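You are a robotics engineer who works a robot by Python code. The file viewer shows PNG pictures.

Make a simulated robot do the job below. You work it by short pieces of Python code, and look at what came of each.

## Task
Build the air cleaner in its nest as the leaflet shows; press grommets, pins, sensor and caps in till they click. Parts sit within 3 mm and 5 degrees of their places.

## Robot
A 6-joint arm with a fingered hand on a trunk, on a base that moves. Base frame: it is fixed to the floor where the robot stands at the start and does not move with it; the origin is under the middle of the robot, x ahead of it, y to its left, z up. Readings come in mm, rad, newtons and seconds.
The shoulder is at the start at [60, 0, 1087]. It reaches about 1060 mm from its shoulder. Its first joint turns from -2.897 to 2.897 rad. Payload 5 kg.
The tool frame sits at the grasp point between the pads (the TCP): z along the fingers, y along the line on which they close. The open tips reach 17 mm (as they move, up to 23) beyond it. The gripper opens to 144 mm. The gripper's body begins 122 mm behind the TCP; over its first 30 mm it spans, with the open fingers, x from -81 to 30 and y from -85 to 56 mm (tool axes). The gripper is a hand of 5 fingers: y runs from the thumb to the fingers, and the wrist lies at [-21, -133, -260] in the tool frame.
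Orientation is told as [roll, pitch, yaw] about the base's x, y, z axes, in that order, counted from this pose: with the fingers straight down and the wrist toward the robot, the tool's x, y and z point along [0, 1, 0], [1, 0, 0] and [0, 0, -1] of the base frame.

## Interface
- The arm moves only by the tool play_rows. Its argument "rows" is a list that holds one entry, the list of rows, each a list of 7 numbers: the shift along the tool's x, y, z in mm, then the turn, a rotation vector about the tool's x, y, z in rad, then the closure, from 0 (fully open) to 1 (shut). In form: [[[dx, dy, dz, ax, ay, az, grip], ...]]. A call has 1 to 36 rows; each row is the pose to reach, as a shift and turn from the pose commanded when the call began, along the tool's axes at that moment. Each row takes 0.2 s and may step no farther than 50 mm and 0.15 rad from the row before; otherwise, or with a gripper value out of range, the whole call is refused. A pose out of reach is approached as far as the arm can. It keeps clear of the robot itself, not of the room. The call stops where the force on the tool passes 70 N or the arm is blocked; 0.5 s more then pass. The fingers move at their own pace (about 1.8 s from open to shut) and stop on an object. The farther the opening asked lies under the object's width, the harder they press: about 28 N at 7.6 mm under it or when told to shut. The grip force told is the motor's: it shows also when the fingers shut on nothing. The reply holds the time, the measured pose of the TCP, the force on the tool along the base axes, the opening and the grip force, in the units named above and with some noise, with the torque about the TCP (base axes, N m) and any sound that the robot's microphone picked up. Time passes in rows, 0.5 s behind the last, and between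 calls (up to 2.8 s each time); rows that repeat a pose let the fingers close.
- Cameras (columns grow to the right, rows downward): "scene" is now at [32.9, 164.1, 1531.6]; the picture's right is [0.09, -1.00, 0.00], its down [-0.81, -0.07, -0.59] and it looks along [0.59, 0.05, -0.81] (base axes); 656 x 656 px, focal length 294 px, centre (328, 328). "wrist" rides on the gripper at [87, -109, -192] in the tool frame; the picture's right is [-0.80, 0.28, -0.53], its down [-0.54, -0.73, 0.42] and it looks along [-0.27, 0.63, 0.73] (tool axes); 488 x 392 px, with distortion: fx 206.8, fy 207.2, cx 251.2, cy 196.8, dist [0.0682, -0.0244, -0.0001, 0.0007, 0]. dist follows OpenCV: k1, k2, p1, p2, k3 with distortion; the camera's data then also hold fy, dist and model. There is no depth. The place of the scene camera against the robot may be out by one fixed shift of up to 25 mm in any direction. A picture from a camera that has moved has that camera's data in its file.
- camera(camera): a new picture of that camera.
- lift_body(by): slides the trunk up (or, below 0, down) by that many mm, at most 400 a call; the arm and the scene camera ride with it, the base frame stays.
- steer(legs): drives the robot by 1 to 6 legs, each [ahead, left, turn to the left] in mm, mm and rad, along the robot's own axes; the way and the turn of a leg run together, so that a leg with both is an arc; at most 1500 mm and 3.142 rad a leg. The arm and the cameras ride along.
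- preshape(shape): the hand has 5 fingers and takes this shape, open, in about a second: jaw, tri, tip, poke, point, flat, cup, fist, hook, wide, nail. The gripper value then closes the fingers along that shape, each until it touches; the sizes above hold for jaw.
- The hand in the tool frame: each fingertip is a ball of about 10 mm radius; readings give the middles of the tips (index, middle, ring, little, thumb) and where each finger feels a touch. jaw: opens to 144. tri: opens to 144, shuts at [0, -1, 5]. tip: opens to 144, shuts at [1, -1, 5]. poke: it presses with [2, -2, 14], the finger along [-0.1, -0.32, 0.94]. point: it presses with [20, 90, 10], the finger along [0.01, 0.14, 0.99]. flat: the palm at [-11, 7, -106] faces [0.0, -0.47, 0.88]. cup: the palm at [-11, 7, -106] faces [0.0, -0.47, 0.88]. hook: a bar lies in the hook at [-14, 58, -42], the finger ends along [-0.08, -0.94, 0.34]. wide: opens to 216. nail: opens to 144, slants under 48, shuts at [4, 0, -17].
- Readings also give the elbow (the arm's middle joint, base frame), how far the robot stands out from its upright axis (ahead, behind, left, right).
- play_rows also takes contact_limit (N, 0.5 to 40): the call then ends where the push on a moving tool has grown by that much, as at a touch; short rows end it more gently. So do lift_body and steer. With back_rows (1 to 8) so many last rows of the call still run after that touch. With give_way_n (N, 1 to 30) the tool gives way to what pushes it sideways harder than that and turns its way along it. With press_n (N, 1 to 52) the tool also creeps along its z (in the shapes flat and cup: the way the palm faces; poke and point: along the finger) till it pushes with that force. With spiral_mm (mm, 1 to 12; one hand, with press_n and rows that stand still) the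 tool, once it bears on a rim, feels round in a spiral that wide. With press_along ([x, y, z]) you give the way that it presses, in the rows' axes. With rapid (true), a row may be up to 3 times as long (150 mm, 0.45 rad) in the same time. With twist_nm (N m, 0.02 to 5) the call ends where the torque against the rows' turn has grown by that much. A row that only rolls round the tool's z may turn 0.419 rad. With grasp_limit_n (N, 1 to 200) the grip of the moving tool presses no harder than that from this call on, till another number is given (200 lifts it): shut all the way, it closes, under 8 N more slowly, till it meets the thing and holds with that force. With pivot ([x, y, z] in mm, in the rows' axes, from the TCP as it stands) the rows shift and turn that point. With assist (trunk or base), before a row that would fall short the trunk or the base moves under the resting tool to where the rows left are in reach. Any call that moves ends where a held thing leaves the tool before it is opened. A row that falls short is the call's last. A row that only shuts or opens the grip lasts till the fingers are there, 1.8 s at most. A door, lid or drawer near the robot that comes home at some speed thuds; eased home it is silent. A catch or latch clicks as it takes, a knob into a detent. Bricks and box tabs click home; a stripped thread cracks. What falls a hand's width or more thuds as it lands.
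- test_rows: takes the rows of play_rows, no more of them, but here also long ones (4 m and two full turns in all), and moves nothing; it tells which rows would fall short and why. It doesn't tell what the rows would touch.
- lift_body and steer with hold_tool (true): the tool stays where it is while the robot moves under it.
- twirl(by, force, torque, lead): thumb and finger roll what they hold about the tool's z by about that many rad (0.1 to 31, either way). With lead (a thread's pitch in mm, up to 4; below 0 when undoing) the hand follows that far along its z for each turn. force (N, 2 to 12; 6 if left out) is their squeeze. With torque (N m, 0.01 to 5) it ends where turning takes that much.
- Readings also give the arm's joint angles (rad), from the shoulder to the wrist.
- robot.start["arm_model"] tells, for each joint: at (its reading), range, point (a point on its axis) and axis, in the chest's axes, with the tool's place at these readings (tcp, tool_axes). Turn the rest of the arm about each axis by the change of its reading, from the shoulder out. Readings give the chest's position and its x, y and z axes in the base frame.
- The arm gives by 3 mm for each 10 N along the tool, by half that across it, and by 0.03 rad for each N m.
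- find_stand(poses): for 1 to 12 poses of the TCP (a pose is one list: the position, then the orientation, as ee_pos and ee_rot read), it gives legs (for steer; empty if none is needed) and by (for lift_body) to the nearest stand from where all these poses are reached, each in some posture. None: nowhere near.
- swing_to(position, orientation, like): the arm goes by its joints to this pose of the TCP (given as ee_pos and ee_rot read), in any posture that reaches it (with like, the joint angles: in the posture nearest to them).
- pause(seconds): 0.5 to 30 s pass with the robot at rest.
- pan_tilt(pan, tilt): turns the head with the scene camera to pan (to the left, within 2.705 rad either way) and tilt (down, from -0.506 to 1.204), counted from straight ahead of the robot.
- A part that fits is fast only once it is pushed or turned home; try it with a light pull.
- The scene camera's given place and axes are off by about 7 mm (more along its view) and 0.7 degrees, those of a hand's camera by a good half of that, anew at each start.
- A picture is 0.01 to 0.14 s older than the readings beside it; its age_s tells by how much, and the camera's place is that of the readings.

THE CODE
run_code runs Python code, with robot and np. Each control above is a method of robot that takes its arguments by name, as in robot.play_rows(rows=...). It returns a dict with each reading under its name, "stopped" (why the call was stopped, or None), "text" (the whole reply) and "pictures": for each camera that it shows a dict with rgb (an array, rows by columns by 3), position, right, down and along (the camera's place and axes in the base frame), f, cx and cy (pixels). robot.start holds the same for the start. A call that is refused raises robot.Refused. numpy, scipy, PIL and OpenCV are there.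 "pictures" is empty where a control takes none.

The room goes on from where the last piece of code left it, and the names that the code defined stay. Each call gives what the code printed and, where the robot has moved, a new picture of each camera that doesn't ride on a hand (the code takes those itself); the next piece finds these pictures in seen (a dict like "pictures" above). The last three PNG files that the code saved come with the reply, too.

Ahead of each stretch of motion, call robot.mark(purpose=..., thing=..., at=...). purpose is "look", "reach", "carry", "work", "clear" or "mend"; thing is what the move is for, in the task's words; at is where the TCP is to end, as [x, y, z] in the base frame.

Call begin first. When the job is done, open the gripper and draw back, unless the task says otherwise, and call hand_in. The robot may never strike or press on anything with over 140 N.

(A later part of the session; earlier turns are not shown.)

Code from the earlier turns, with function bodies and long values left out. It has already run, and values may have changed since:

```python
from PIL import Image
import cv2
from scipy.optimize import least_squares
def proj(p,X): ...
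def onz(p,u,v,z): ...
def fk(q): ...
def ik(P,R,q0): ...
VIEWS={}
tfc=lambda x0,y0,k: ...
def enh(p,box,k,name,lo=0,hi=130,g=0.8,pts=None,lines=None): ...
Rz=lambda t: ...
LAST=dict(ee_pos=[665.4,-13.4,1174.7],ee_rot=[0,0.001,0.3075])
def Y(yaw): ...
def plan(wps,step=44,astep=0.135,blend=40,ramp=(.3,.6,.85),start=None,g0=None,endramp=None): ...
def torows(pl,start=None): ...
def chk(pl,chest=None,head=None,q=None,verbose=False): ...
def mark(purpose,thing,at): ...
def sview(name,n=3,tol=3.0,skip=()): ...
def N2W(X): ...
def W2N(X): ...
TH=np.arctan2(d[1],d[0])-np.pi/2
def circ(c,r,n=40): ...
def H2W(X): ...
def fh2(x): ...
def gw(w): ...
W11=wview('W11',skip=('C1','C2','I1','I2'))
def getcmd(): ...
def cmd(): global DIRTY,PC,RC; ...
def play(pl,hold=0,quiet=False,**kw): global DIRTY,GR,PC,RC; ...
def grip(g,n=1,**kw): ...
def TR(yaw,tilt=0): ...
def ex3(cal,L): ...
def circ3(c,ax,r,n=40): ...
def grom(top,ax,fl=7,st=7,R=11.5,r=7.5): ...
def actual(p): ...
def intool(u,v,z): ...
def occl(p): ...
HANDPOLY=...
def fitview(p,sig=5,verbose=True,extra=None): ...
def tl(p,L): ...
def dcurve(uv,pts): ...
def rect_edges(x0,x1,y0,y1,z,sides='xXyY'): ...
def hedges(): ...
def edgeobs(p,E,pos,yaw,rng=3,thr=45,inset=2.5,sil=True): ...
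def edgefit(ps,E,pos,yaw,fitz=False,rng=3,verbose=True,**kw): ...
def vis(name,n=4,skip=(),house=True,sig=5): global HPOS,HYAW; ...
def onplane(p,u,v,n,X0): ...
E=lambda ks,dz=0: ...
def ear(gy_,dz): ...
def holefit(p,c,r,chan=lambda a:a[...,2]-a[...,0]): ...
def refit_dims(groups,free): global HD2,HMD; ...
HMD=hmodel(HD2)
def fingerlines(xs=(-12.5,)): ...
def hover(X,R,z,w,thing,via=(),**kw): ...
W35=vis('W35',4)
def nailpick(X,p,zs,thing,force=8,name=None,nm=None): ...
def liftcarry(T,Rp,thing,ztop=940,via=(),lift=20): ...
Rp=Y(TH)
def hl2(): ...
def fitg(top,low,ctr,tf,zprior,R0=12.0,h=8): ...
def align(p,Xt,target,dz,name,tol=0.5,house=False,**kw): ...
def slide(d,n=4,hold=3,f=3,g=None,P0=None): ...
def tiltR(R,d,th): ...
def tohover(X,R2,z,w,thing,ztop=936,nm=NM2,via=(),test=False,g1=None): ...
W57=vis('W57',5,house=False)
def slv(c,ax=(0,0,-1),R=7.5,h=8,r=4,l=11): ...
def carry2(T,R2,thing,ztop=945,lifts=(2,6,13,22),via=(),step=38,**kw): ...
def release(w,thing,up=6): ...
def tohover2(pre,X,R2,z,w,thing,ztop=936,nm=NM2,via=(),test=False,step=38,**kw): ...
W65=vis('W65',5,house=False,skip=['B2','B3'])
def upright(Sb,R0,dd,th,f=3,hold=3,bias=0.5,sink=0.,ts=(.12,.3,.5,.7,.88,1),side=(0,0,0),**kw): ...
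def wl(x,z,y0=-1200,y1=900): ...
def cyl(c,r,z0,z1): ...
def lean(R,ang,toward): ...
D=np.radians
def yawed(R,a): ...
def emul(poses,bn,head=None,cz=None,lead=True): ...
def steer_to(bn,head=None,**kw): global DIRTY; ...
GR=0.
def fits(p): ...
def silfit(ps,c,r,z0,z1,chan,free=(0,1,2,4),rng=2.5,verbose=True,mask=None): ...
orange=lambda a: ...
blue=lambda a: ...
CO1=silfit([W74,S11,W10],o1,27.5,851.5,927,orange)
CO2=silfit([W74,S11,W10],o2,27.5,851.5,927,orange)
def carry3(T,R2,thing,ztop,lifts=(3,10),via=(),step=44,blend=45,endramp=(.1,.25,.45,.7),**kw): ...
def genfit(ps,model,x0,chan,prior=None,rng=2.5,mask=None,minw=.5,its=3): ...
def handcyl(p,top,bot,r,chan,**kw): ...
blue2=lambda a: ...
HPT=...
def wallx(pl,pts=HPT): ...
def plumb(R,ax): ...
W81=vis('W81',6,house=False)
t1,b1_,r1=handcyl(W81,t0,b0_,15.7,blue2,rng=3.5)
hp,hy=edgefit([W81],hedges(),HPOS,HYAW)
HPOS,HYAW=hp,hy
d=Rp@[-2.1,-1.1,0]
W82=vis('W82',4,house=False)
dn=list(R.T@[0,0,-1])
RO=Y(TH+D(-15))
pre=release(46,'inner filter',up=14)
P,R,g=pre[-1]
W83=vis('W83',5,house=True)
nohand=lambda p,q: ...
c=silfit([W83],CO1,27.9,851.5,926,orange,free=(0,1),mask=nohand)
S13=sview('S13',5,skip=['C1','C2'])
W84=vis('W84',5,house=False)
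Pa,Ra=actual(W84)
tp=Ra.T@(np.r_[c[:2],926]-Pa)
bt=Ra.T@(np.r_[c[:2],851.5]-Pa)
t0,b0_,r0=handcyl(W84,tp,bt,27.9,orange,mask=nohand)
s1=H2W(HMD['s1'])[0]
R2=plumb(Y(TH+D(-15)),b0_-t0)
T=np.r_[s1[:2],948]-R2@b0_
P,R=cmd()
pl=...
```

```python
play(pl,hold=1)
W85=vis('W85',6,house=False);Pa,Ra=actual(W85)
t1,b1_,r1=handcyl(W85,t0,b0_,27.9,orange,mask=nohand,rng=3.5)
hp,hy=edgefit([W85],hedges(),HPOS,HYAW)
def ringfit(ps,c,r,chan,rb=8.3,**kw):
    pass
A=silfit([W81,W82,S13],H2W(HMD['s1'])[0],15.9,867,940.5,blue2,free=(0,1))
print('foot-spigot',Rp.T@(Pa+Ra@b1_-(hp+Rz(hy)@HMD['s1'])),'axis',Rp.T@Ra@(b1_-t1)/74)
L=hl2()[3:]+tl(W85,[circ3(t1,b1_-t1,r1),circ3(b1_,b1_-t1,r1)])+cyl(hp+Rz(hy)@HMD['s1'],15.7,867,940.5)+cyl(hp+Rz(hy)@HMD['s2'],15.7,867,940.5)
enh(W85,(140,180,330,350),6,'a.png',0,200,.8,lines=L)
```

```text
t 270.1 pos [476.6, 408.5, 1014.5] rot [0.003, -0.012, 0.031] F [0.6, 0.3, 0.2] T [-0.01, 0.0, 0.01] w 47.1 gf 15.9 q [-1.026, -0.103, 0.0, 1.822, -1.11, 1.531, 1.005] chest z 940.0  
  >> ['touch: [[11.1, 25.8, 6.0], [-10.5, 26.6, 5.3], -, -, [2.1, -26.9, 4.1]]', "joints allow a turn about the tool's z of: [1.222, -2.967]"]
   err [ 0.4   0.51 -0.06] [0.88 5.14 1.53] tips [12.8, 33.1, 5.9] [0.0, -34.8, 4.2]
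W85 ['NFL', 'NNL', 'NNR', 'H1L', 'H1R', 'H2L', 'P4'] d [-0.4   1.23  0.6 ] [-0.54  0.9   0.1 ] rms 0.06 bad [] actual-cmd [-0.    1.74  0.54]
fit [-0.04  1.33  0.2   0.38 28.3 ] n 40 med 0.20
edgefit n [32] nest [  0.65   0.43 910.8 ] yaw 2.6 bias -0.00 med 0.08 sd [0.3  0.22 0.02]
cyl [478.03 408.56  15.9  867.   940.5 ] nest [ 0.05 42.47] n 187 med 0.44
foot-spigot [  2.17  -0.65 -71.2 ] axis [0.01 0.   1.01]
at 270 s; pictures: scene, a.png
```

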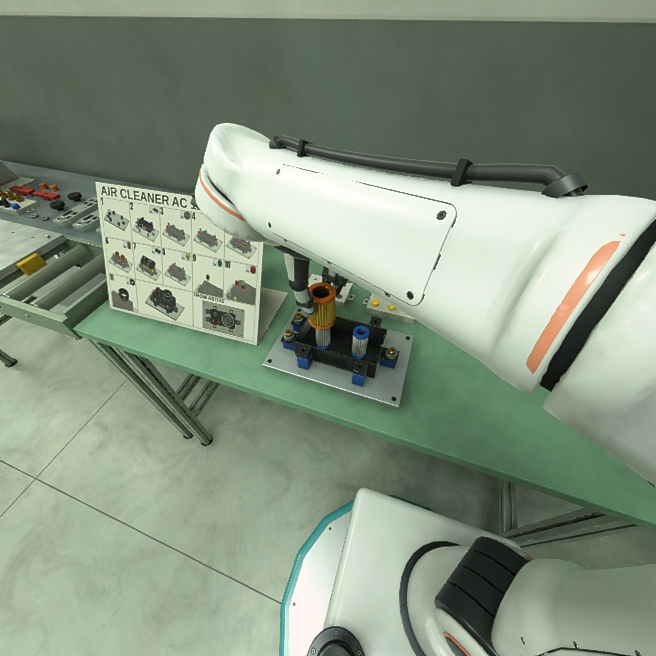

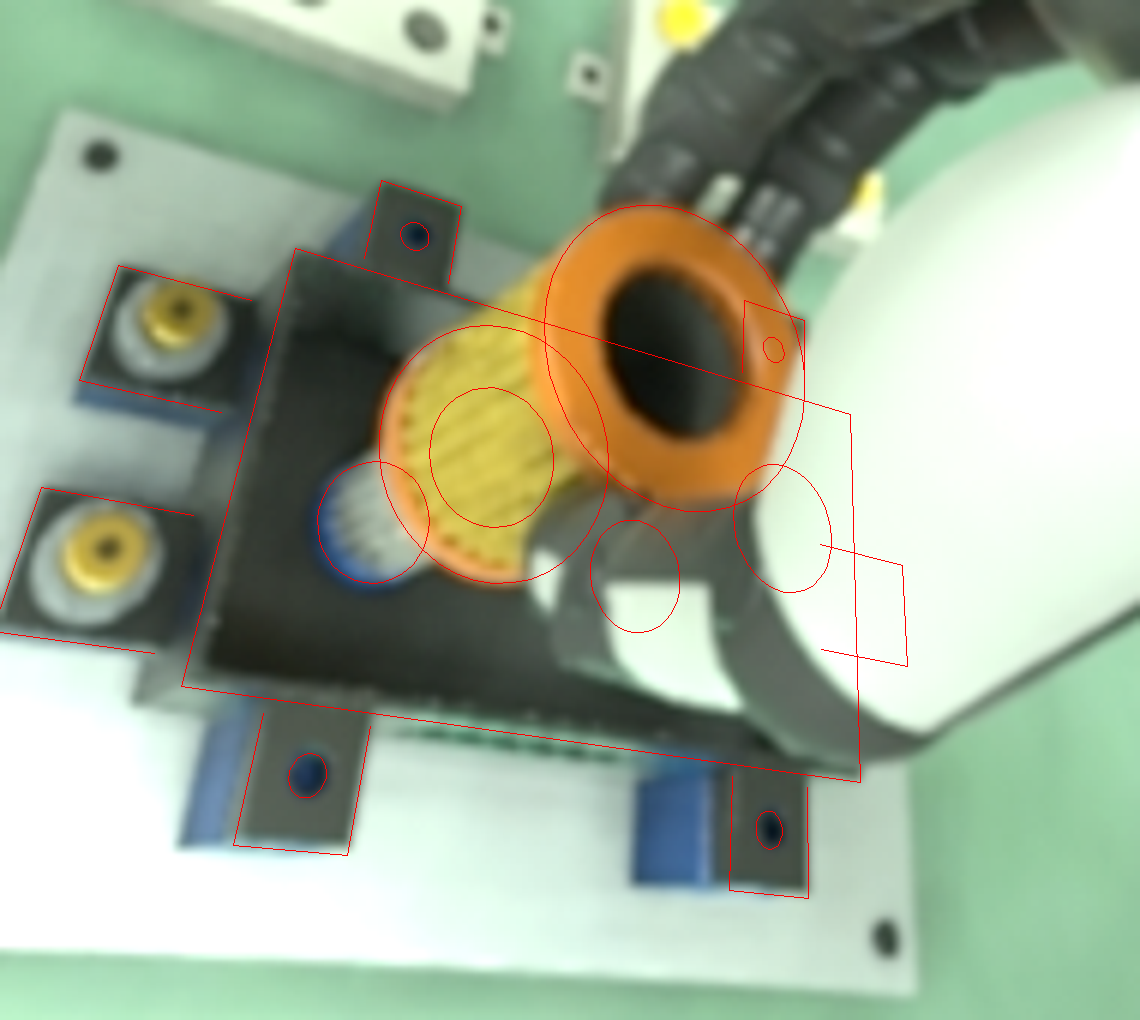

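```python
P,R=cmd();d=np.r_[A[:2]-(Pa+Ra@b1_)[:2],0];print(d);T=P+d-[0,0,84];mark('carry','outer filter',T)
pl=[(P+d*min(1,z/4)-[0,0,z],R,GR) for z in (2,4,6.5,9,12,16)]+[(P+d-[0,0,z],R,GR) for z in np.arange(21,85,4.85)]
play(pl,hold=1,contact_limit=4)
W86=vis('W86',4,house=False);Pa,Ra=actual(W86);print(Pa+Ra@b1_,Rp.T@(Pa+Ra@b1_-np.r_[A[:2],867]))
enh(W86,(160,180,310,300),7,'a.png',0,200,.8)
```

```text
[ 0.64 -1.58  0.  ]
t 274.9 pos [476.6, 406.5, 933.3] rot [0.003, -0.012, 0.031] F [-0.4, 0.2, 1.8] T [-0.02, 0.05, 0.02] w 47.1 gf 16.0 q [-1.025, -0.073, 0.0, 1.991, -1.084, 1.333, 1.21] chest z 939.9 STOP stopped in row 21: the force on the tool changed by as much as was asked; the commanded pose now lies on the row's line, as far along as the tool got
  >> ['touch: [[10.6, 25.5, 5.6], [-9.0, 25.3, 4.9], -, -, [0.8, -27.5, 4.4]]', "joints allow a turn about the tool's z of: [2.967, -0.873]", "stopped in row 21: the force on the tool changed by as much as was asked; the commanded pose now lies on the row's line, as far along as the tool got"]
   err [-0.23  0.09  2.79] [0.88 5.14 1.53] tips [12.8, 33.1, 5.9] [0.0, -34.8, 4.2]
W86 ['NFL', 'NNL', 'NNR', 'H1L', 'H1R', 'H2L', 'P4'] d [-0.13  0.99  0.46] [ 0.56  0.49 -0.35] rms 0.21 bad [] actual-cmd [-0.01  0.73  0.43]
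[477.59 407.92 867.19] [-0.48 -0.6  -0.19]
at 275 s; pictures: scene, a.png
```

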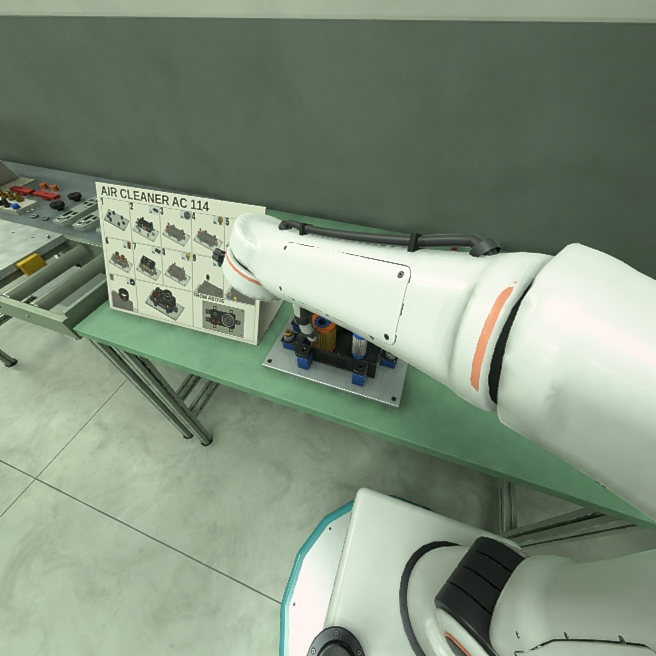

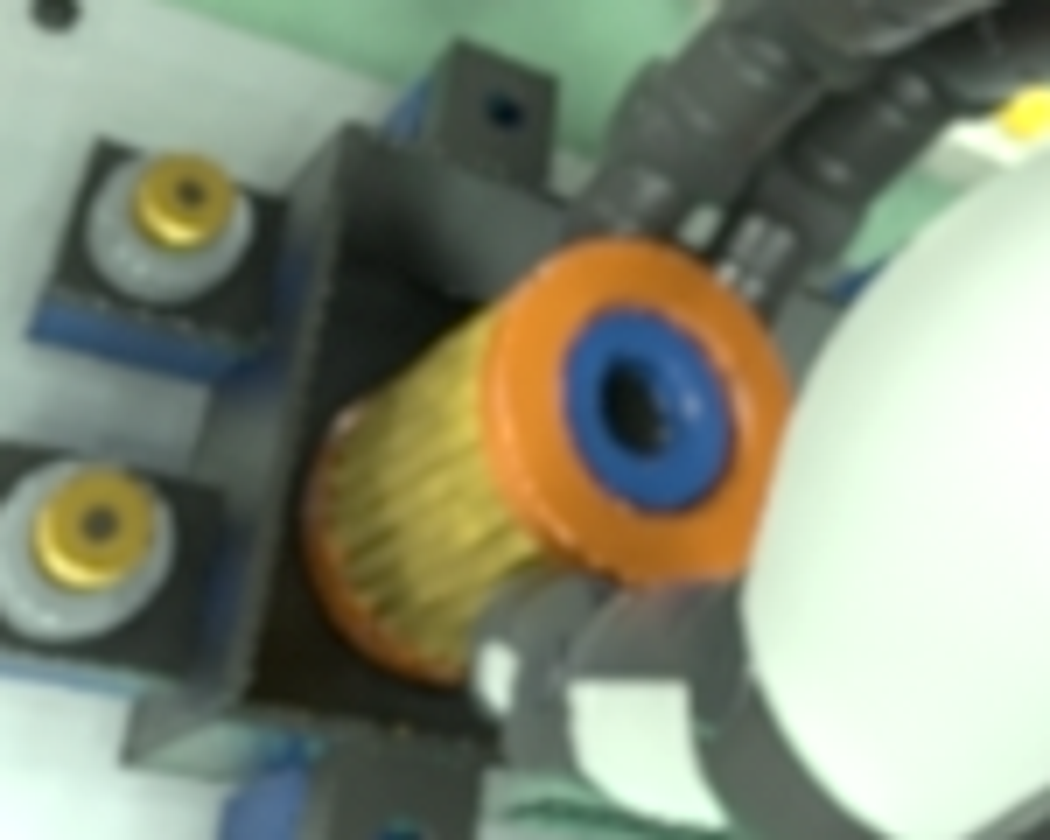

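```python
RO2=Y(TH+D(-30))
pre=release(72,'outer filter',up=14)
P,R,g=pre[-1];T=np.r_[CO2[:2],950]
pl=plan([(np.r_[P[:2],988],R,g),(N2W([85,-250,990])[0],Y(TH+D(-24)),None),(T+[0,0,38],RO2,gw(78)),(T,None,None)],start=(P,R),g0=g,blend=[28,120,30],step=47,ramp=(.4,.7),endramp=(.15,.35,.6));chk(pre+pl)
t=robot.test_rows(rows=[torows(pre+pl,cmd())])['text'].split('\n')[0];print(t);assert 'every' in t
play(pre,quiet=True);mark('reach','outer filter',T-[0,0,32]);play(pl,hold=1)
W87=vis('W87',5,house=False);Pa,Ra=actual(W87)
c=silfit([W87],CO2,27.9,851.5,926,orange,free=(0,1),mask=nohand);print(Ra.T@(np.r_[c[:2],926]-Pa))
S14=sview('S14',6,skip=['C1','C2']);fits(S14)
HPOS,HYAW=edgefit([S14],hedges(),HPOS,HYAW)
B_=silfit([S14,S13,W83],H2W(HMD['s2'])[0],15.9,867,940.5,blue2,free=(0,1))
enh(W87,(0,0,488,392),2.2,'a.png',0,255,1,lines=cyl(c,27.9,851.5,926))
enh(S14,(270,290,410,400),7,'b.png',0,255,1,lines=cyl(B_,15.7,867,940.5)+cyl(H2W(HMD['s1'])[0],27.9,867,941.5))
```

```text
n 19 maxerr 0.0 q end [ 0.46 -0.24  0.    2.11 -0.27  0.73 -0.07] min|q5| 0.73 max q3 2.15 min q3 1.92 maxstep 0.14
every row is in reach
t 281.4 pos [730.7, -86.4, 951.9] rot [-0.002, -0.002, -0.23] F [-0.6, 0.6, 0.0] T [-0.03, -0.02, -0.05] w 76.3 gf 0.1 q [0.461, -0.248, 0.0, 2.115, -0.269, 0.731, -0.066] chest z 939.3  
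  >> ["joints allow a turn about the tool's z of: [2.793, -2.094]"]
   err [ 2.14 -0.04  1.9 ] [-2.4  -1.49  2.29] tips [11.7, 47.8, 6.2] [0.1, -50.4, 3.9]
W87 ['C1'] d [-1.08  0.85  0.01] [0.14 0.17 0.22] rms 0.02 bad [] actual-cmd [1.06 0.81 1.91]
cyl [728.97 -87.71  27.9  851.5  926.  ] nest [  97.89 -504.96] n 75 med 0.29
[-2.22 -0.2  25.91]
S14 ['NFL', 'NFR', 'NNL', 'NNR', 'H1L', 'H1R', 'H2L', 'H2R', 'P1', 'P2', 'P3', 'P4']
['NFL', 'NFR', 'NNL', 'NNR', 'H1L', 'H1R', 'H2L', 'H2R', 'P1', 'P2', 'P3', 'P4'] [ 0.45  0.42 -0.75  0.   -0.   -0.  ] rms 0.12005615050658756
edgefit n [93] nest [  0.26   0.41 910.8 ] yaw 0.1 bias -0.05 med 0.12 sd [0.26 0.25 0.02]
cyl [502.65 328.21  15.9  867.   940.5 ] nest [  0.56 -41.56] n 137 med 0.43
at 281 s; pictures: scene, a.png, b.png
```

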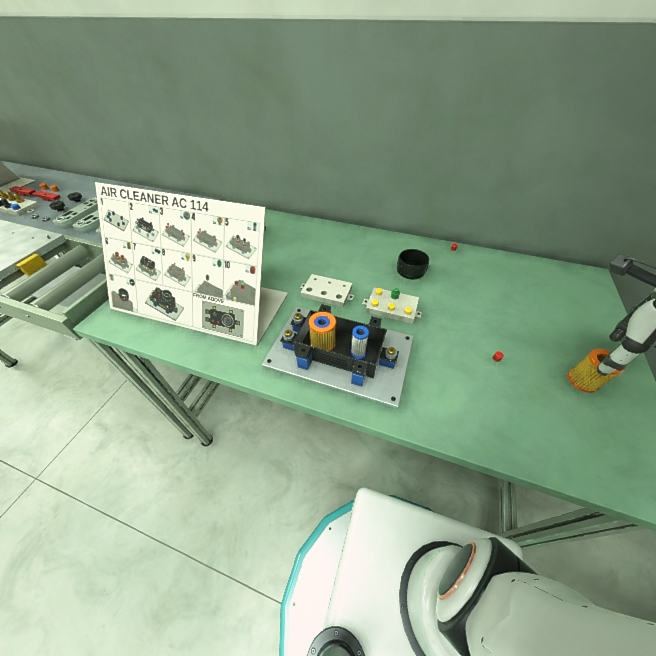

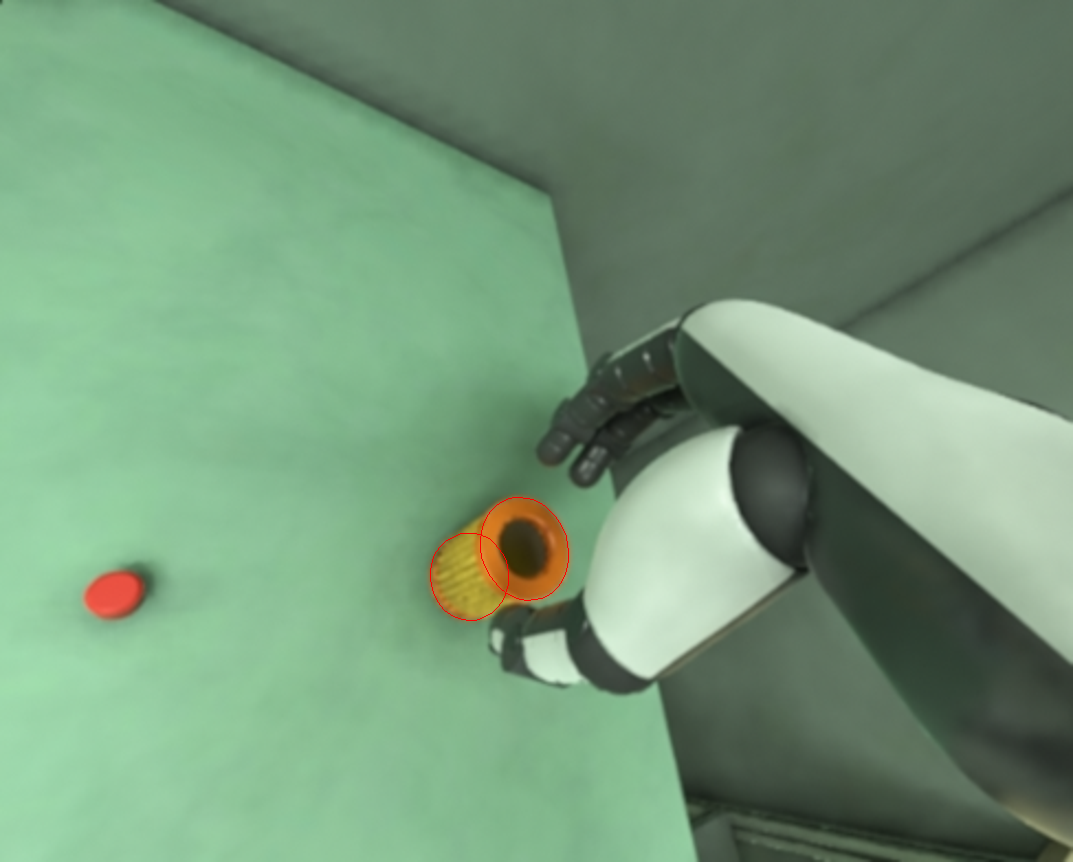

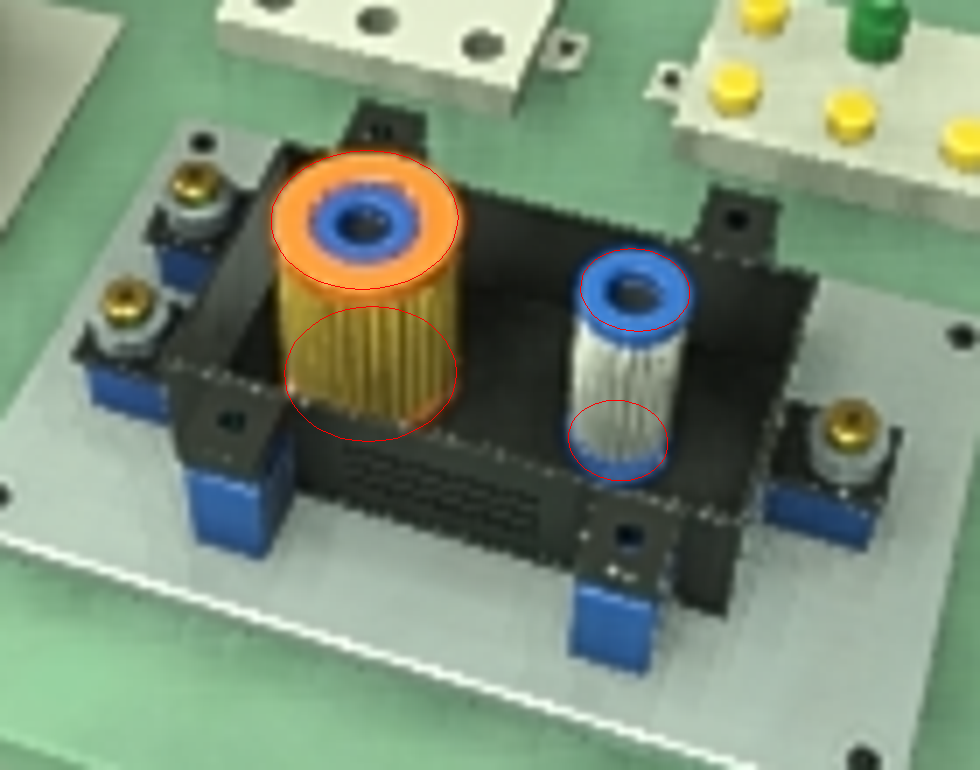

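```python
P,R=cmd();T=P+R@[-2.0,-0.6,0];T[2]=917.5
mark('reach','outer filter',T)
play(plan([(T+[0,0,18],None,None),(T,None,gw(70))],start=(P,R),blend=8,step=12,ramp=(.5,),endramp=(.4,)),quiet=True,contact_limit=6)
assert not LAST['stopped'],LAST['stopped']
grip(1.0,n=3,grasp_limit_n=16)
W88=vis('W88',5,house=False);Pa,Ra=actual(W88)
tp=Ra.T@(np.r_[c[:2],926]-Pa);bt=Ra.T@(np.r_[c[:2],851.5]-Pa);print(tp,bt)
t0,b0_,r0=handcyl(W88,tp,bt,27.9,orange,mask=nohand)
assert 40<LAST['width']<60
s2=(H2W(HMD['s2'])[0]+np.r_[B_[:2],0])/2;R2=plumb(Y(TH+D(-18)),b0_-t0);T=np.r_[s2[:2],948]-R2@b0_
P,R=cmd();mark('carry','outer filter',T)
pl=[(P+[0,0,z],R,GR) for z in (3,10)]
pl+=plan([(np.r_[P[:2],990],R),(N2W([75,-260,1030])[0],Y(TH+D(-24))),(np.r_[T[:2],1032],R2),(T,None)],start=pl[-1][:2],blend=[50,100,14],step=46,ramp=(.35,.6,.85),endramp=(.1,.25,.45,.7));chk(pl)
t=robot.test_rows(rows=[torows(pl,cmd())])['text'].split('\n')[0];print([W2N(P_+R_@b0_).round() for P_,R_,g in pl],t);assert 'every' in t
play(pl,hold=1)
W89=vis('W89',6,house=False);Pa,Ra=actual(W89)
t1,b1_,r1=handcyl(W89,t0,b0_,27.9,orange,mask=nohand,rng=3.5)
hp,hy=edgefit([W89],hedges(),HPOS,HYAW)
print('foot-spigot',Rp.T@(Pa+Ra@b1_-(hp+Rz(hy)@HMD['s2'])),Rp.T@(Pa+Ra@b1_-np.r_[B_[:2],940]),'axis',Rp.T@Ra@(b1_-t1)/74)
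L=hl2()[3:]+tl(W89,[circ3(t1,b1_-t1,r1),circ3(b1_,b1_-t1,r1)])+cyl(B_,15.7,867,940.5)
enh(W89,(140,180,330,350),6,'a.png',0,200,.8,lines=L)
```

```text
t 285.2 pos [727.3, -87.7, 917.3] rot [-0.002, -0.002, -0.23] F [-0.4, 0.6, -0.4] T [-0.04, -0.01, 0.02] w 47.5 gf 16.0 q [0.468, -0.229, 0.0, 2.18, -0.243, 0.632, -0.038] chest z 939.3  
  >> ['mean force: [-0.21, 0.19, 0.06]', 'touch: [[10.0, 25.9, 5.8], [-11.3, 24.6, 4.9], -, -, [-1.2, -27.5, 4.2]]', "joints allow a turn about the tool's z of: [3.84, 0.0]"]
   err [-0.21  0.47 -0.2 ] [-2.4  -1.49  2.29] tips [12.8, 33.6, 6.7] [0.6, -35.8, 4.3]
W88 ['C1'] d [0.68 0.35 0.18] [ 0.09 -0.05 -0.22] rms 0.02 bad [] actual-cmd [ 0.47  0.81 -0.02]
[-0.13  1.06 -8.51] [-0.03  0.85 65.99]
fit [ 0.06  1.27  0.06 -0.01 27.95] n 40 med 0.07
n 18 maxerr 0.0 q end [-0.92 -0.28  0.    1.99 -1.1   1.5   0.96] min|q5| 0.65 max q3 2.17 min q3 1.96 maxstep 0.14
[array([  96., -505.,  855.]), array([  96., -505.,  862.]), array([  96., -505.,  877.]), array([  96., -503.,  903.]), array([  94., -476.,  927.]), array([  90., -433.,  936.]), array([  86., -389.,  943.]), array([  82., -346.,  950.]), array([  77., -303.,  956.]), array([  69., -259.,  960.]), array([  58., -217.,  963.]), array([  46., -174.,  965.]), array([  32., -133.,  965.]), array([ 17., -91., 966.]), array([  7., -62., 966.]), array([  1., -44., 963.]), array([  0., -41., 952.]), array([  0., -41., 948.])] every row is in reach
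t 290.0 pos [501.8, 326.8, 1012.8] rot [-0.001, -0.012, -0.023] F [0.4, 0.3, -0.6] T [0.01, 0.02, 0.0] w 47.1 gf 15.5 q [-0.909, -0.281, 0.0, 1.99, -1.087, 1.496, 0.956] chest z 940.1  
  >> ['touch: [[9.8, 25.0, 5.5], [-11.9, 25.6, 4.8], -, -, [-1.3, -27.8, 4.3]]', "joints allow a turn about the tool's z of: [1.571, -2.793]"]
   err [ 0.47 -1.52 -1.18] [-0.93  5.19 -0.16] tips [11.9, 32.0, 6.1] [0.6, -35.8, 4.3]
W89 ['NFL', 'NNL', 'NNR', 'H1L', 'H1R', 'H2L', 'P1', 'P2', 'P3', 'P4'] d [0.29 0.91 1.21] [0.72 0.19 1.23] rms 0.48 bad ['P3'] actual-cmd [ 0.76 -0.61  0.03]
fit [ 0.23  1.19 -0.06 -0.65 28.  ] n 40 med 0.16
edgefit n [102] nest [  0.53   0.44 910.8 ] yaw 0.2 bias -0.01 med 0.14 sd [0.13 0.07 0.02]
foot-spigot [ -0.89  -0.55 -70.69] [-0.47 -0.57 -8.02] axis [-0.   -0.01  1.01]
at 290 s; pictures: scene, a.png
```

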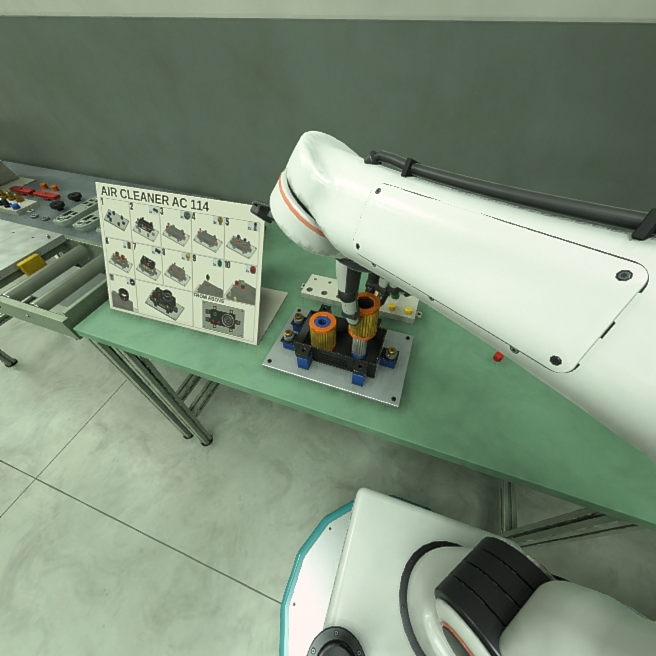

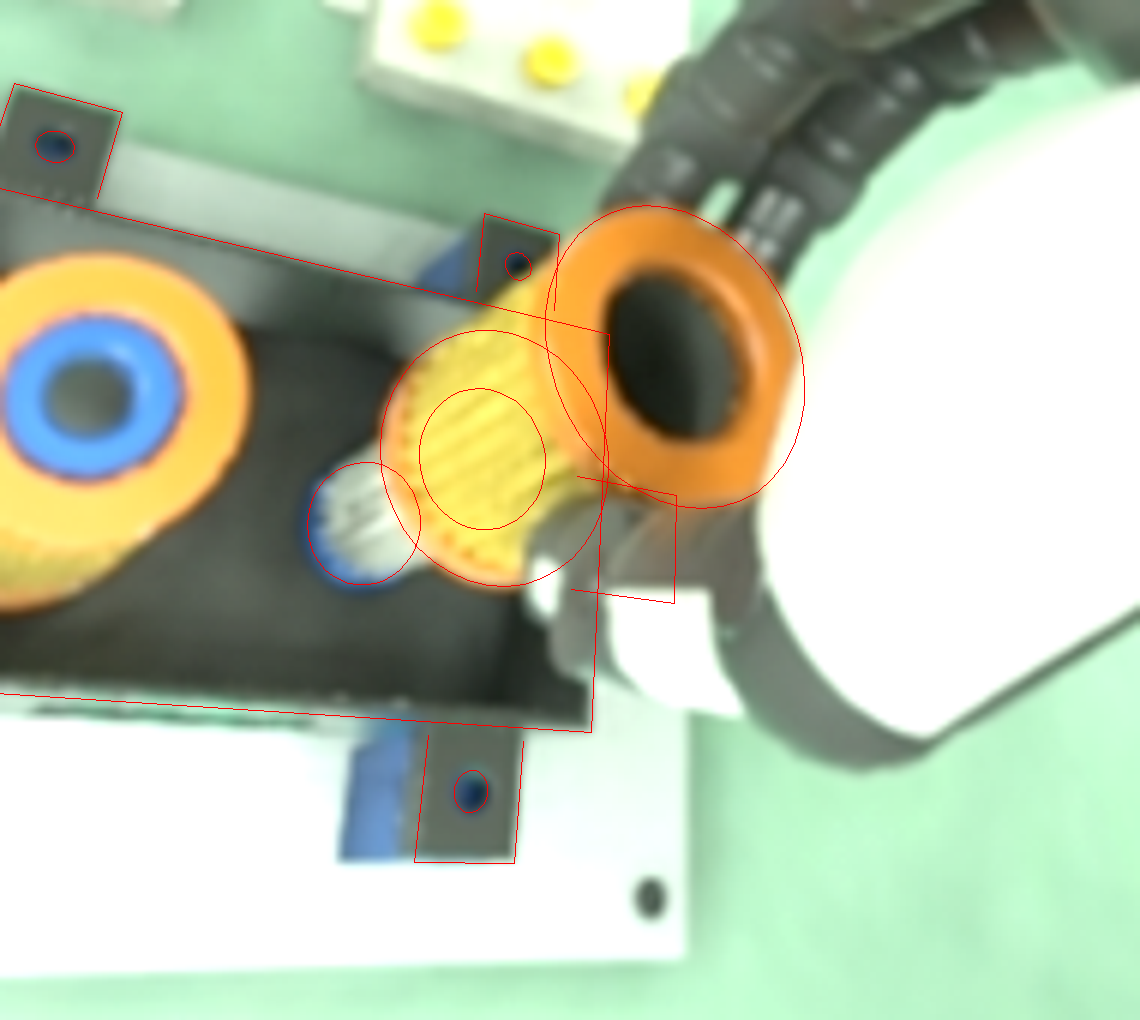

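```python
HPOS,HYAW=hp,hy
P,R=cmd();d=Rp@[0.7,0.6,0];T=P+d-[0,0,84];mark('carry','outer filter',T)
pl=[(P+d*min(1,z/4)-[0,0,z],R,GR) for z in (2,4,6.5,9,12,16)]+[(P+d-[0,0,z],R,GR) for z in np.arange(21,85,4.85)]
play(pl,hold=1,contact_limit=4)
W90=vis('W90',4,house=False,skip=['P3']);Pa,Ra=actual(W90);print(Pa+Ra@b1_,Rp.T@(Pa+Ra@b1_-np.r_[B_[:2],867]))
enh(W90,(100,160,310,330),5,'a.png',0,230,.8)
M=Image.new('RGB',(1400,1000))
for i,p in enumerate((W57,W65,W35,W11)):
    M.paste(enh(p,(160,0,300,100+10*(i==0)),5,None,0,110,.7),(700*(i%2),520*(i//2)))
M.save('b.png')
```

```text
t 294.8 pos [502.5, 328.9, 933.2] rot [0.001, -0.012, -0.023] F [0.3, -0.2, 0.6] T [0.06, 0.02, 0.02] w 47.1 gf 16.3 q [-0.909, -0.243, 0.0, 2.155, -1.068, 1.297, 1.166] chest z 940.0 STOP stopped in row 21: the force on the tool changed by as much as was asked; the commanded pose now lies on the row's line, as far along as the tool got
  >> ['touch: [[10.0, 25.6, 5.5], [-11.6, 24.5, 4.5], -, -, [-1.6, -28.5, 4.0]]', "joints allow a turn about the tool's z of: [2.967, -0.873]", "stopped in row 21: the force on the tool changed by as much as was asked; the commanded pose now lies on the row's line, as far along as the tool got"]
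   err [ 0.8  -0.26  3.27] [ 1.07  5.14 -0.13] tips [11.9, 32.0, 6.1] [-1.1, -36.2, 4.3]
W90 ['NFL', 'NNR', 'H1L', 'H1R', 'H2L', 'P1', 'P2', 'P4'] d [ 0.07 -0.05  0.33] [0.44 0.72 1.19] rms 0.07 bad [] actual-cmd [0.62 0.39 0.73]
[502.68 328.84 867.53] [ 0.59  0.22 -0.53]
at 295 s; pictures: scene, a.png, b.png
```

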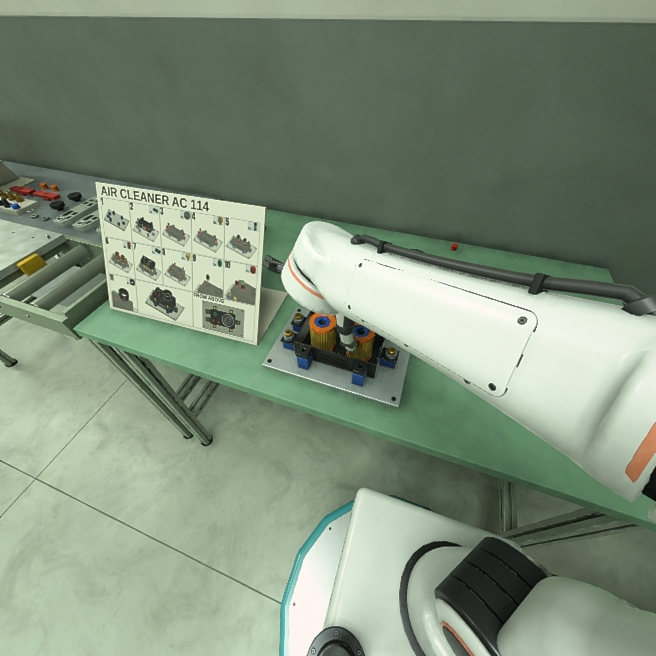

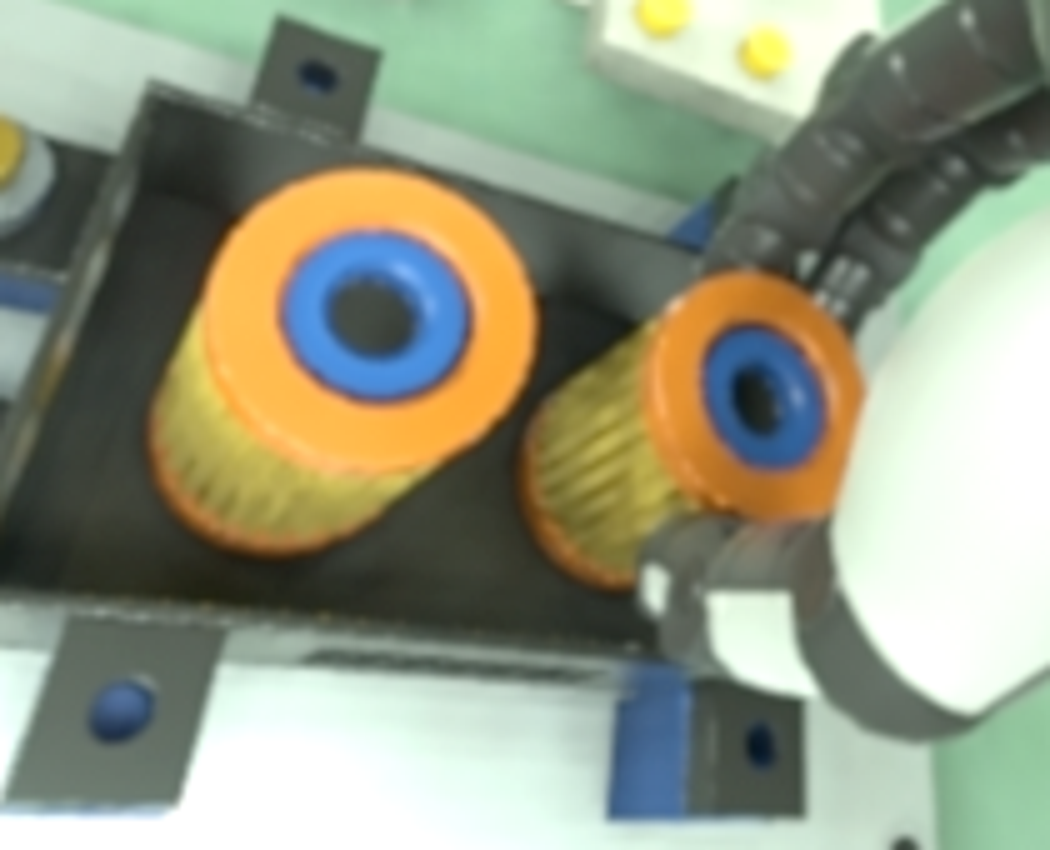

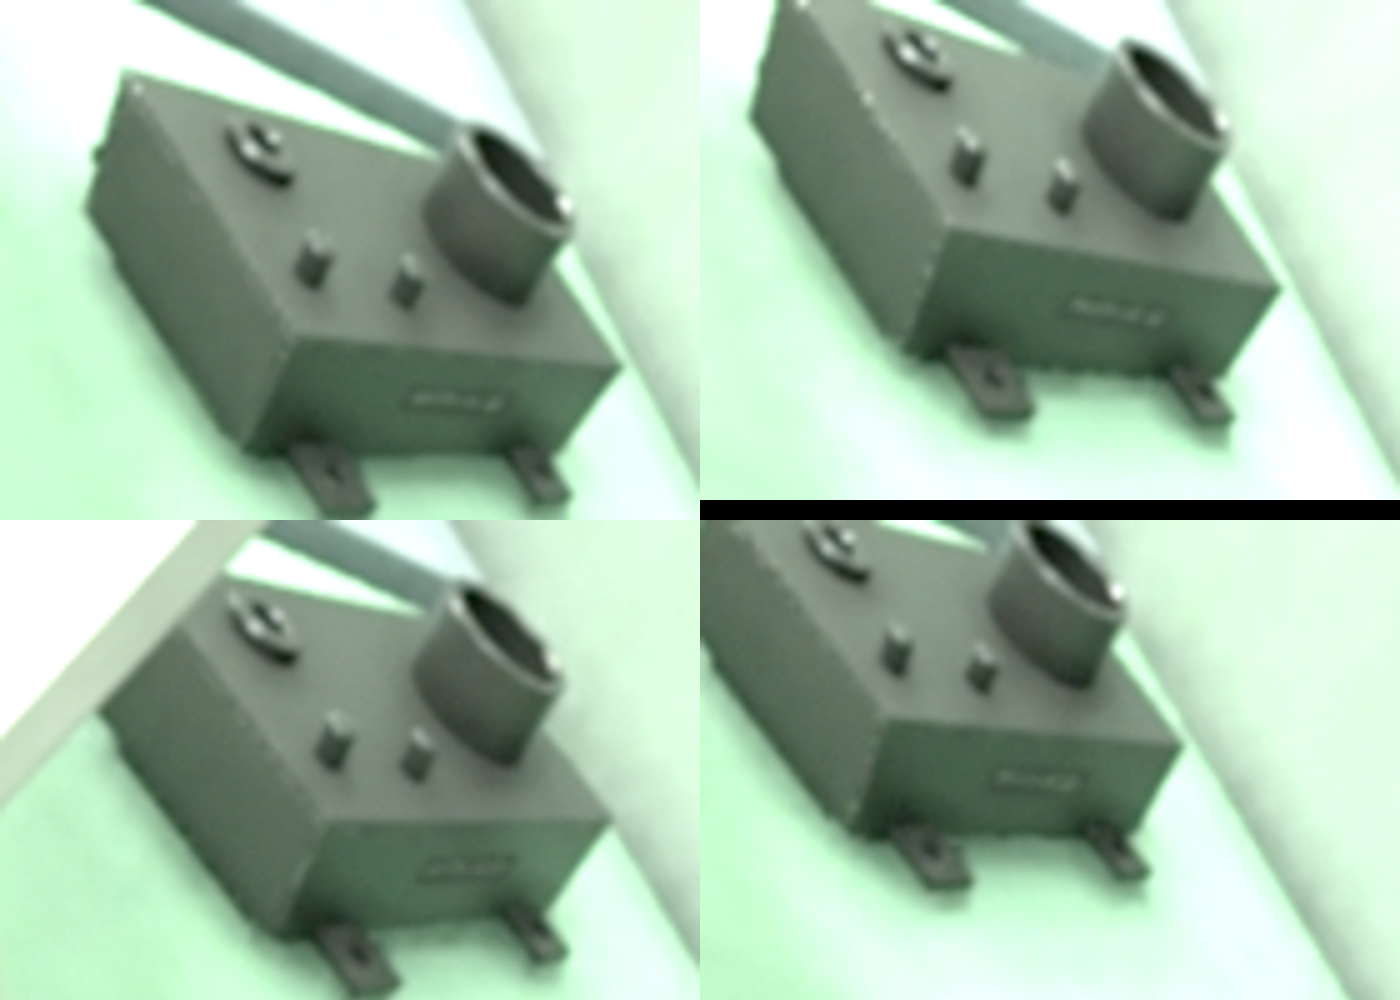

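```python
CO={'W57':((0,0),dict(A=(124,69),B=(295,332),C=(621,368),a=(86,207),b=(243,449),col=(517,177),n1=(320,240),n2=(410,262),n1b=(308,280),n2b=(401,300),s=(260,143),h1=(333,472),h2=(541,473))),
'W65':((700,0),dict(B=(947,229),C=(1281,289),a=(752,117),b=(903,352),col=(1174,92),n1=(971,137),n2=(1066,166),s=(918,50),h1=(995,378),h2=(1205,396))),
'W35':((0,520),dict(B=(326,817),C=(612,820),b=(280,932),col=(510,637),n1=(338,722),n2=(420,737),s=(265,618),h1=(357,954),h2=(542,936))),
'W11':((700,520),dict(B=(886,720),C=(1184,744),b=(851,827),col=(1074,563),n1=(900,631),n2=(985,652),s=(840,541),h1=(933,848),h2=(1122,851)))}
def cmodel(x):
    H,zb,ze,cu,cz,n1u,n2u,nv,nz,su,sv,sz=x
    L,Wd=89.92,49.84
    return dict(A=[-L,Wd,H],B=[-L,-Wd,H],C=[L,-Wd,H],D=[L,Wd,H],a=[-L,Wd,0],b=[-L,-Wd,0],c=[L,-Wd,0],d=[L,Wd,0],col=[cu,0,H+cz],n1=[n1u,nv,H+nz],n2=[n2u,nv,H+nz],n1b=[n1u,nv,H],n2b=[n2u,nv,H],s=[su,sv,H+sz],h1=[-59.97,-63.09,ze],h2=[59.97,-63.09,ze],h3=[-59.97,63.09,ze],h4=[59.97,63.09,ze])
def f(y):
    m=cmodel(y[3:]);r=[]
    for n,(o,d) in CO.items():
        for k,uv in d.items():
            X=Rz(y[2])@m[k]+[y[0],y[1],851.5+y[4]];r+=list(proj(VIEWS[n],X)[0]-tfc(160,0,5)(uv[0]-o[0],uv[1]-o[1]))
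    return np.array(r)
o=least_squares(f,[780,970,TH,50,4,4,41,30,-55,-15,-25,12,-50,20,4],loss='soft_l1',f_scale=.5);print(o.x,np.sqrt(np.mean(o.fun**2)),np.abs(o.fun).max());CX=o.x.copy()
print('nest',W2N([*CX[:2],0]),'yaw',np.degrees(CX[2]-TH));print(np.sqrt(np.diag(np.linalg.inv(o.jac.T@o.jac)))*.5)
m=cmodel(CX[3:]);print({k:W2N(Rz(CX[2])@v+[CX[0],CX[1],851.5+CX[4]]).round() for k,v in m.items()})
def clines(pos,yaw,x,rc=25,R=None):
    m=cmodel(x);R=Rz(yaw) if R is None else R;F=lambda q:np.atleast_2d(q)@R.T+pos;H=x[0]
    L=[F([m[k] for k in 'ABCDA']),F([m[k] for k in 'abcda'])]+[F([m[k],m[k.lower()]]) for k in 'ABCD']
    L+=[F(circ(m['col'],rc)),F(circ([x[3],0,H],rc)),F(circ(m['s'],11)),F(circ(m['s'],5))]+[F(circ(m[k],4)) for k in ('n1','n2','n1b','n2b','h1','h2','h3','h4')]
    return L
enh(W57,(160,0,300,115),8,'a.png',0,110,.7,lines=clines(np.r_[CX[:2],851.5+CX[4]],CX[2],CX[3:]))
```

```text
[676.6  912.25   0.53  42.35   4.42   3.2   34.73  29.71 -71.6  -29.94 -27.44  12.1  -58.43  21.58   6.42] 0.5089548869536423 1.6341383905994462
nest [334.92 467.92   0.  ] yaw 13.73439691256491
[0.5  1.16 0.   0.65 0.84 0.68 1.23 0.62 1.54 1.78 1.19 0.78 5.2  5.11 2.79]
{'A': array([236., 495., 898.]), 'B': array([259., 398., 898.]), 'C': array([434., 441., 898.]), 'D': array([410., 538., 898.]), 'a': array([236., 495., 856.]), 'b': array([259., 398., 856.]), 'c': array([434., 441., 856.]), 'd': array([410., 538., 856.]), 'col': array([369., 476., 928.]), 'n1': array([272., 424., 910.]), 'n2': array([312., 434., 910.]), 'n1b': array([272., 424., 898.]), 'n2b': array([312., 434., 898.]), 's': array([273., 475., 905.]), 'h1': array([292., 392., 859.]), 'h2': array([408., 421., 859.]), 'h3': array([262., 515., 859.]), 'h4': array([378., 543., 859.])}
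at 295 s; pictures: a.png
```

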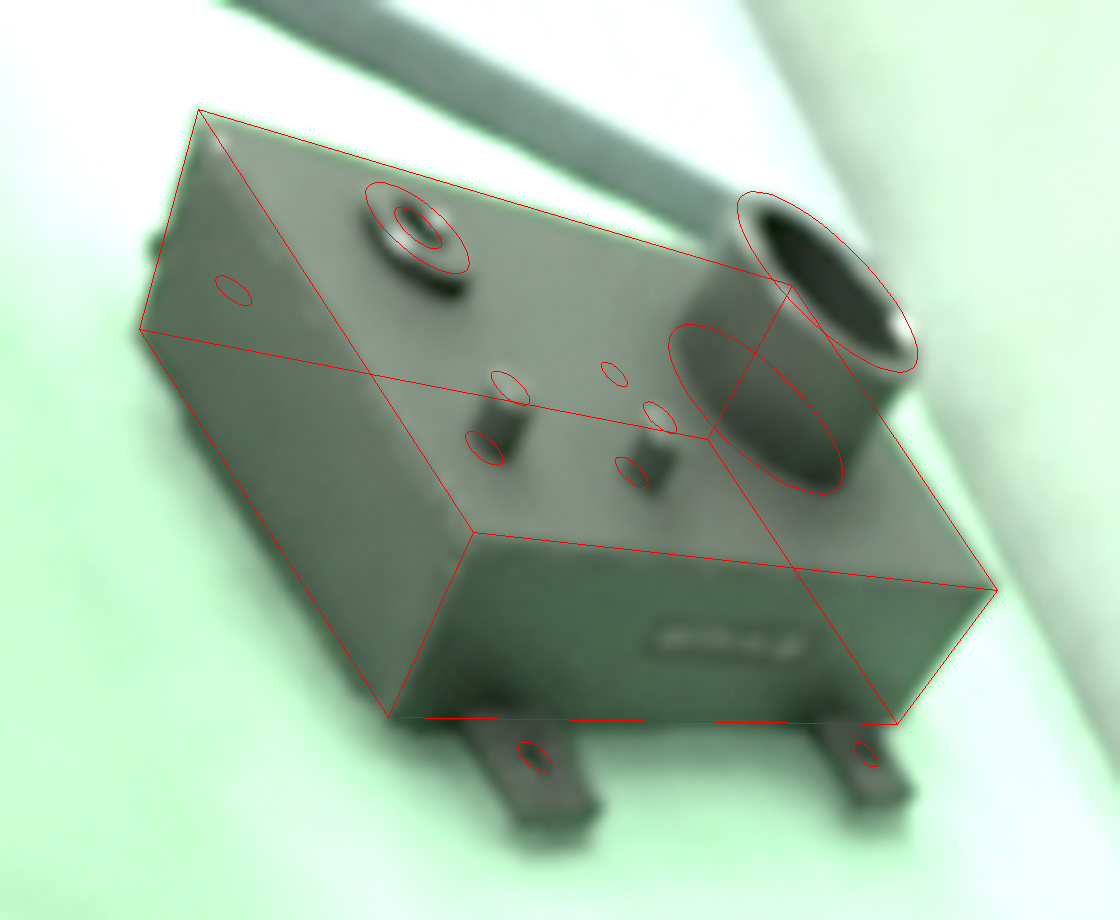

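```python
def armpts(P,R,bn=None,head=None,cz=None,q0=None):
    b0=np.array(LAST['robot x, y, heading']);C=np.array(LAST['chest position'],float);h=b0[2] if head is None else head
    if bn is not None: C=N2W([*bn,0])[0]+Rz(h-b0[2])@(C-np.r_[b0[:2],0])
    if cz is not None: C[2]=cz
    q,e=ik(Rz(-h)@(P-C),Rz(-h)@R,LAST['joint angles'] if q0 is None else q0);pts=np.array(fk(q)[2])@Rz(h).T+C
    return q,e,pts
q,e,pts=armpts(*cmd());print(q,e,W2N(pts),W2N(LAST['elbow']))
```

```text
[-0.91 -0.24  0.    2.16 -1.07  1.29  1.17] 3.0154277296732217e-13 [[-348.67 -300.78  768.6 ]
 [-348.72 -300.83  940.3 ]
 [-364.06 -321.07 1043.27]
 [-376.89 -338.15 1293.09]
 [-294.63 -228.86 1285.53]
 [-136.75  -19.06 1191.19]
 [ -95.99  -32.35 1135.88]] [-379.07 -340.95 1294.3 ]
at 295 s; pictures: none, as the robot has not moved
```

```python
LEAF=np.array([[-48+147*s,y,855+263*s] for s in np.linspace(0,1,25) for y in np.linspace(192,605,40)]+[[139-40*s,y,855+263*s] for s in np.linspace(0,1,25) for y in np.linspace(192,605,40)])
def leafclear(P,R,**kw):
    q,e,pts=armpts(P,R,**kw);n=W2N(pts)
    seg=lambda a,b:np.linspace(a,b,25)
    d=lambda S:np.min(np.linalg.norm(S[:,None]-LEAF[None],axis=2))
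    hand=W2N(P+HPT[:,:3]@R.T);dh=min(d(hand[i:i+1])-HPT[i,3] for i in range(len(hand)))
    return q,e,d(seg(n[1],n[3])),d(seg(n[3],n[5])),dh
col=Rz(CX[2])@[CX[6],0,0]+[CX[0],CX[1],0];col[2]=928.0;print(W2N(col))
for yb in (60,120,180):
  for cz in (940,1040,1140):
    for ph in (50,65):
        q,e,du,df,dh=leafclear(col-[0,0,9],Y(TH+D(ph)),bn=(-410,yb),cz=cz,q0=[-.3,.6,0,1.2,.5,.9,-1])
        print(yb,cz,ph,q,'e %.1f upper %.0f fore %.0f hand %.0f'%(e,du,df,dh))
```

```text
[368.65 476.16 928.  ]
60 940 50 [-0.42  0.92  0.    0.62 -0.03  1.21 -0.86] e 0.0 upper 153 fore 32 hand 95
60 940 65 [-0.38  1.15  0.    0.21 -0.02  1.54 -1.2 ] e 4.7 upper 85 fore 4 hand 107
60 1040 50 [-0.42  0.91  0.    0.87  0.12  0.93 -0.87] e 0.0 upper 203 fore 86 hand 95
60 1040 65 [-0.38  1.04  0.    0.64  0.17  1.19 -1.24] e 0.0 upper 162 fore 66 hand 107
60 1140 50 [-0.42  1.    0.    0.96  0.26  0.73 -0.92] e 0.0 upper 240 fore 122 hand 95
60 1140 65 [-0.38  1.1   0.    0.77  0.31  0.99 -1.3 ] e 0.0 upper 202 fore 112 hand 107
120 940 50 [-0.34  0.79  0.    0.84  0.06  1.14 -0.96] e 0.0 upper 184 fore 53 hand 95
120 940 65 [-0.31  0.94  0.    0.58  0.09  1.41 -1.3 ] e 0.0 upper 135 fore 25 hand 107
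120 1040 50 [-0.34  0.82  0.    1.03  0.21  0.89 -1.  ] e 0.0 upper 226 fore 99 hand 95
120 1040 65 [-0.31  0.92  0.    0.85  0.25  1.14 -1.35] e 0.0 upper 188 fore 87 hand 107
120 1140 50 [-0.34  0.92  0.    1.11  0.37  0.71 -1.08] e 0.0 upper 263 fore 132 hand 95
120 1140 65 [-0.31  1.01  0.    0.94  0.39  0.96 -1.43] e 0.0 upper 228 fore 127 hand 107
180 940 50 [-0.26  0.71  0.    0.97  0.13  1.12 -1.07] e 0.0 upper 204 fore 64 hand 95
180 940 65 [-0.22  0.84  0.    0.76  0.15  1.38 -1.41] e 0.0 upper 161 fore 44 hand 107
180 1040 50 [-0.26  0.75  0.    1.14  0.28  0.89 -1.13] e 0.0 upper 242 fore 106 hand 95
180 1040 65 [-0.22  0.85  0.    0.97  0.29  1.14 -1.47] e 0.0 upper 206 fore 98 hand 107
180 1140 50 [-0.26  0.86  0.    1.22  0.45  0.71 -1.23] e 0.0 upper 278 fore 138 hand 95
180 1140 65 [-0.22  0.95  0.    1.05  0.43  0.97 -1.55] e 0.0 upper 245 fore 136 hand 107
at 295 s; pictures: none, as the robot has not moved
```

```python
for z in (800,770,740,700,650):
    print(z,[W2N(onz(S14,u,v,z)).round() for u,v in ((357,490),(522,544))])
print(W2N(S14['position']),[W2N(onz(S14,u,v,851)).round() for u,v in ((80,335),(300,410),(650,522))])
enh(S14,(270,440,656,656),3,'a.png',0,255,1)
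print(robot.start['text'][:1500])
```

```text
800 [array([-248., -115.,  800.]), array([-234., -390.,  800.])]
770 [array([-241., -115.,  770.]), array([-226., -404.,  770.])]
740 [array([-234., -115.,  740.]), array([-219., -418.,  740.])]
700 [array([-225., -116.,  700.]), array([-209., -436.,  700.])]
650 [array([-214., -116.,  650.]), array([-196., -459.,  650.])]
[-383.75 -114.48 1395.02] [array([-160.,  611.,  851.]), array([-161.,   30.,  851.]), array([-151., -553.,  851.])]
time_s: 0.0
ee_pos: [484.3, -190.3, 1174.8]
ee_rot: [0.0, -0.001, 0.0]
wrist_force: [0.8, 0.2, 0.2]
ft_torque: [0.0, -0.01, -0.03]
width: 143.7
gripper_force: 0.0
shape: jaw
fingertips: [[9.2, 81.3, 5.2], [-16.1, 82.0, 6.1], [-38.8, 82.7, 0.9], [-61.2, 80.0, -25.6], [-0.5, -83.1, 3.2]]
joint angles: [0.628, -0.257, 0.0, 1.932, 0.136, 1.133, -1.096]
elbow: [21.0, 28.5, 1438.7]
trunk travel left (down, up): [-496.0, 94.0]
robot x, y, heading: [0.3, 0.1, 0.002]
stands out: [593.0, 319.0, 319.0, 319.0]
chest position: [0.5, -0.7, 1088.3]
chest axes: [[1.0, 0.0, -0.0003], [0.0, 1.0, 0.0], [0.0003, 0.0, 1.0]]
head pan, tilt: [0.089, 0.941]
at 295 s; pictures: a.png
```

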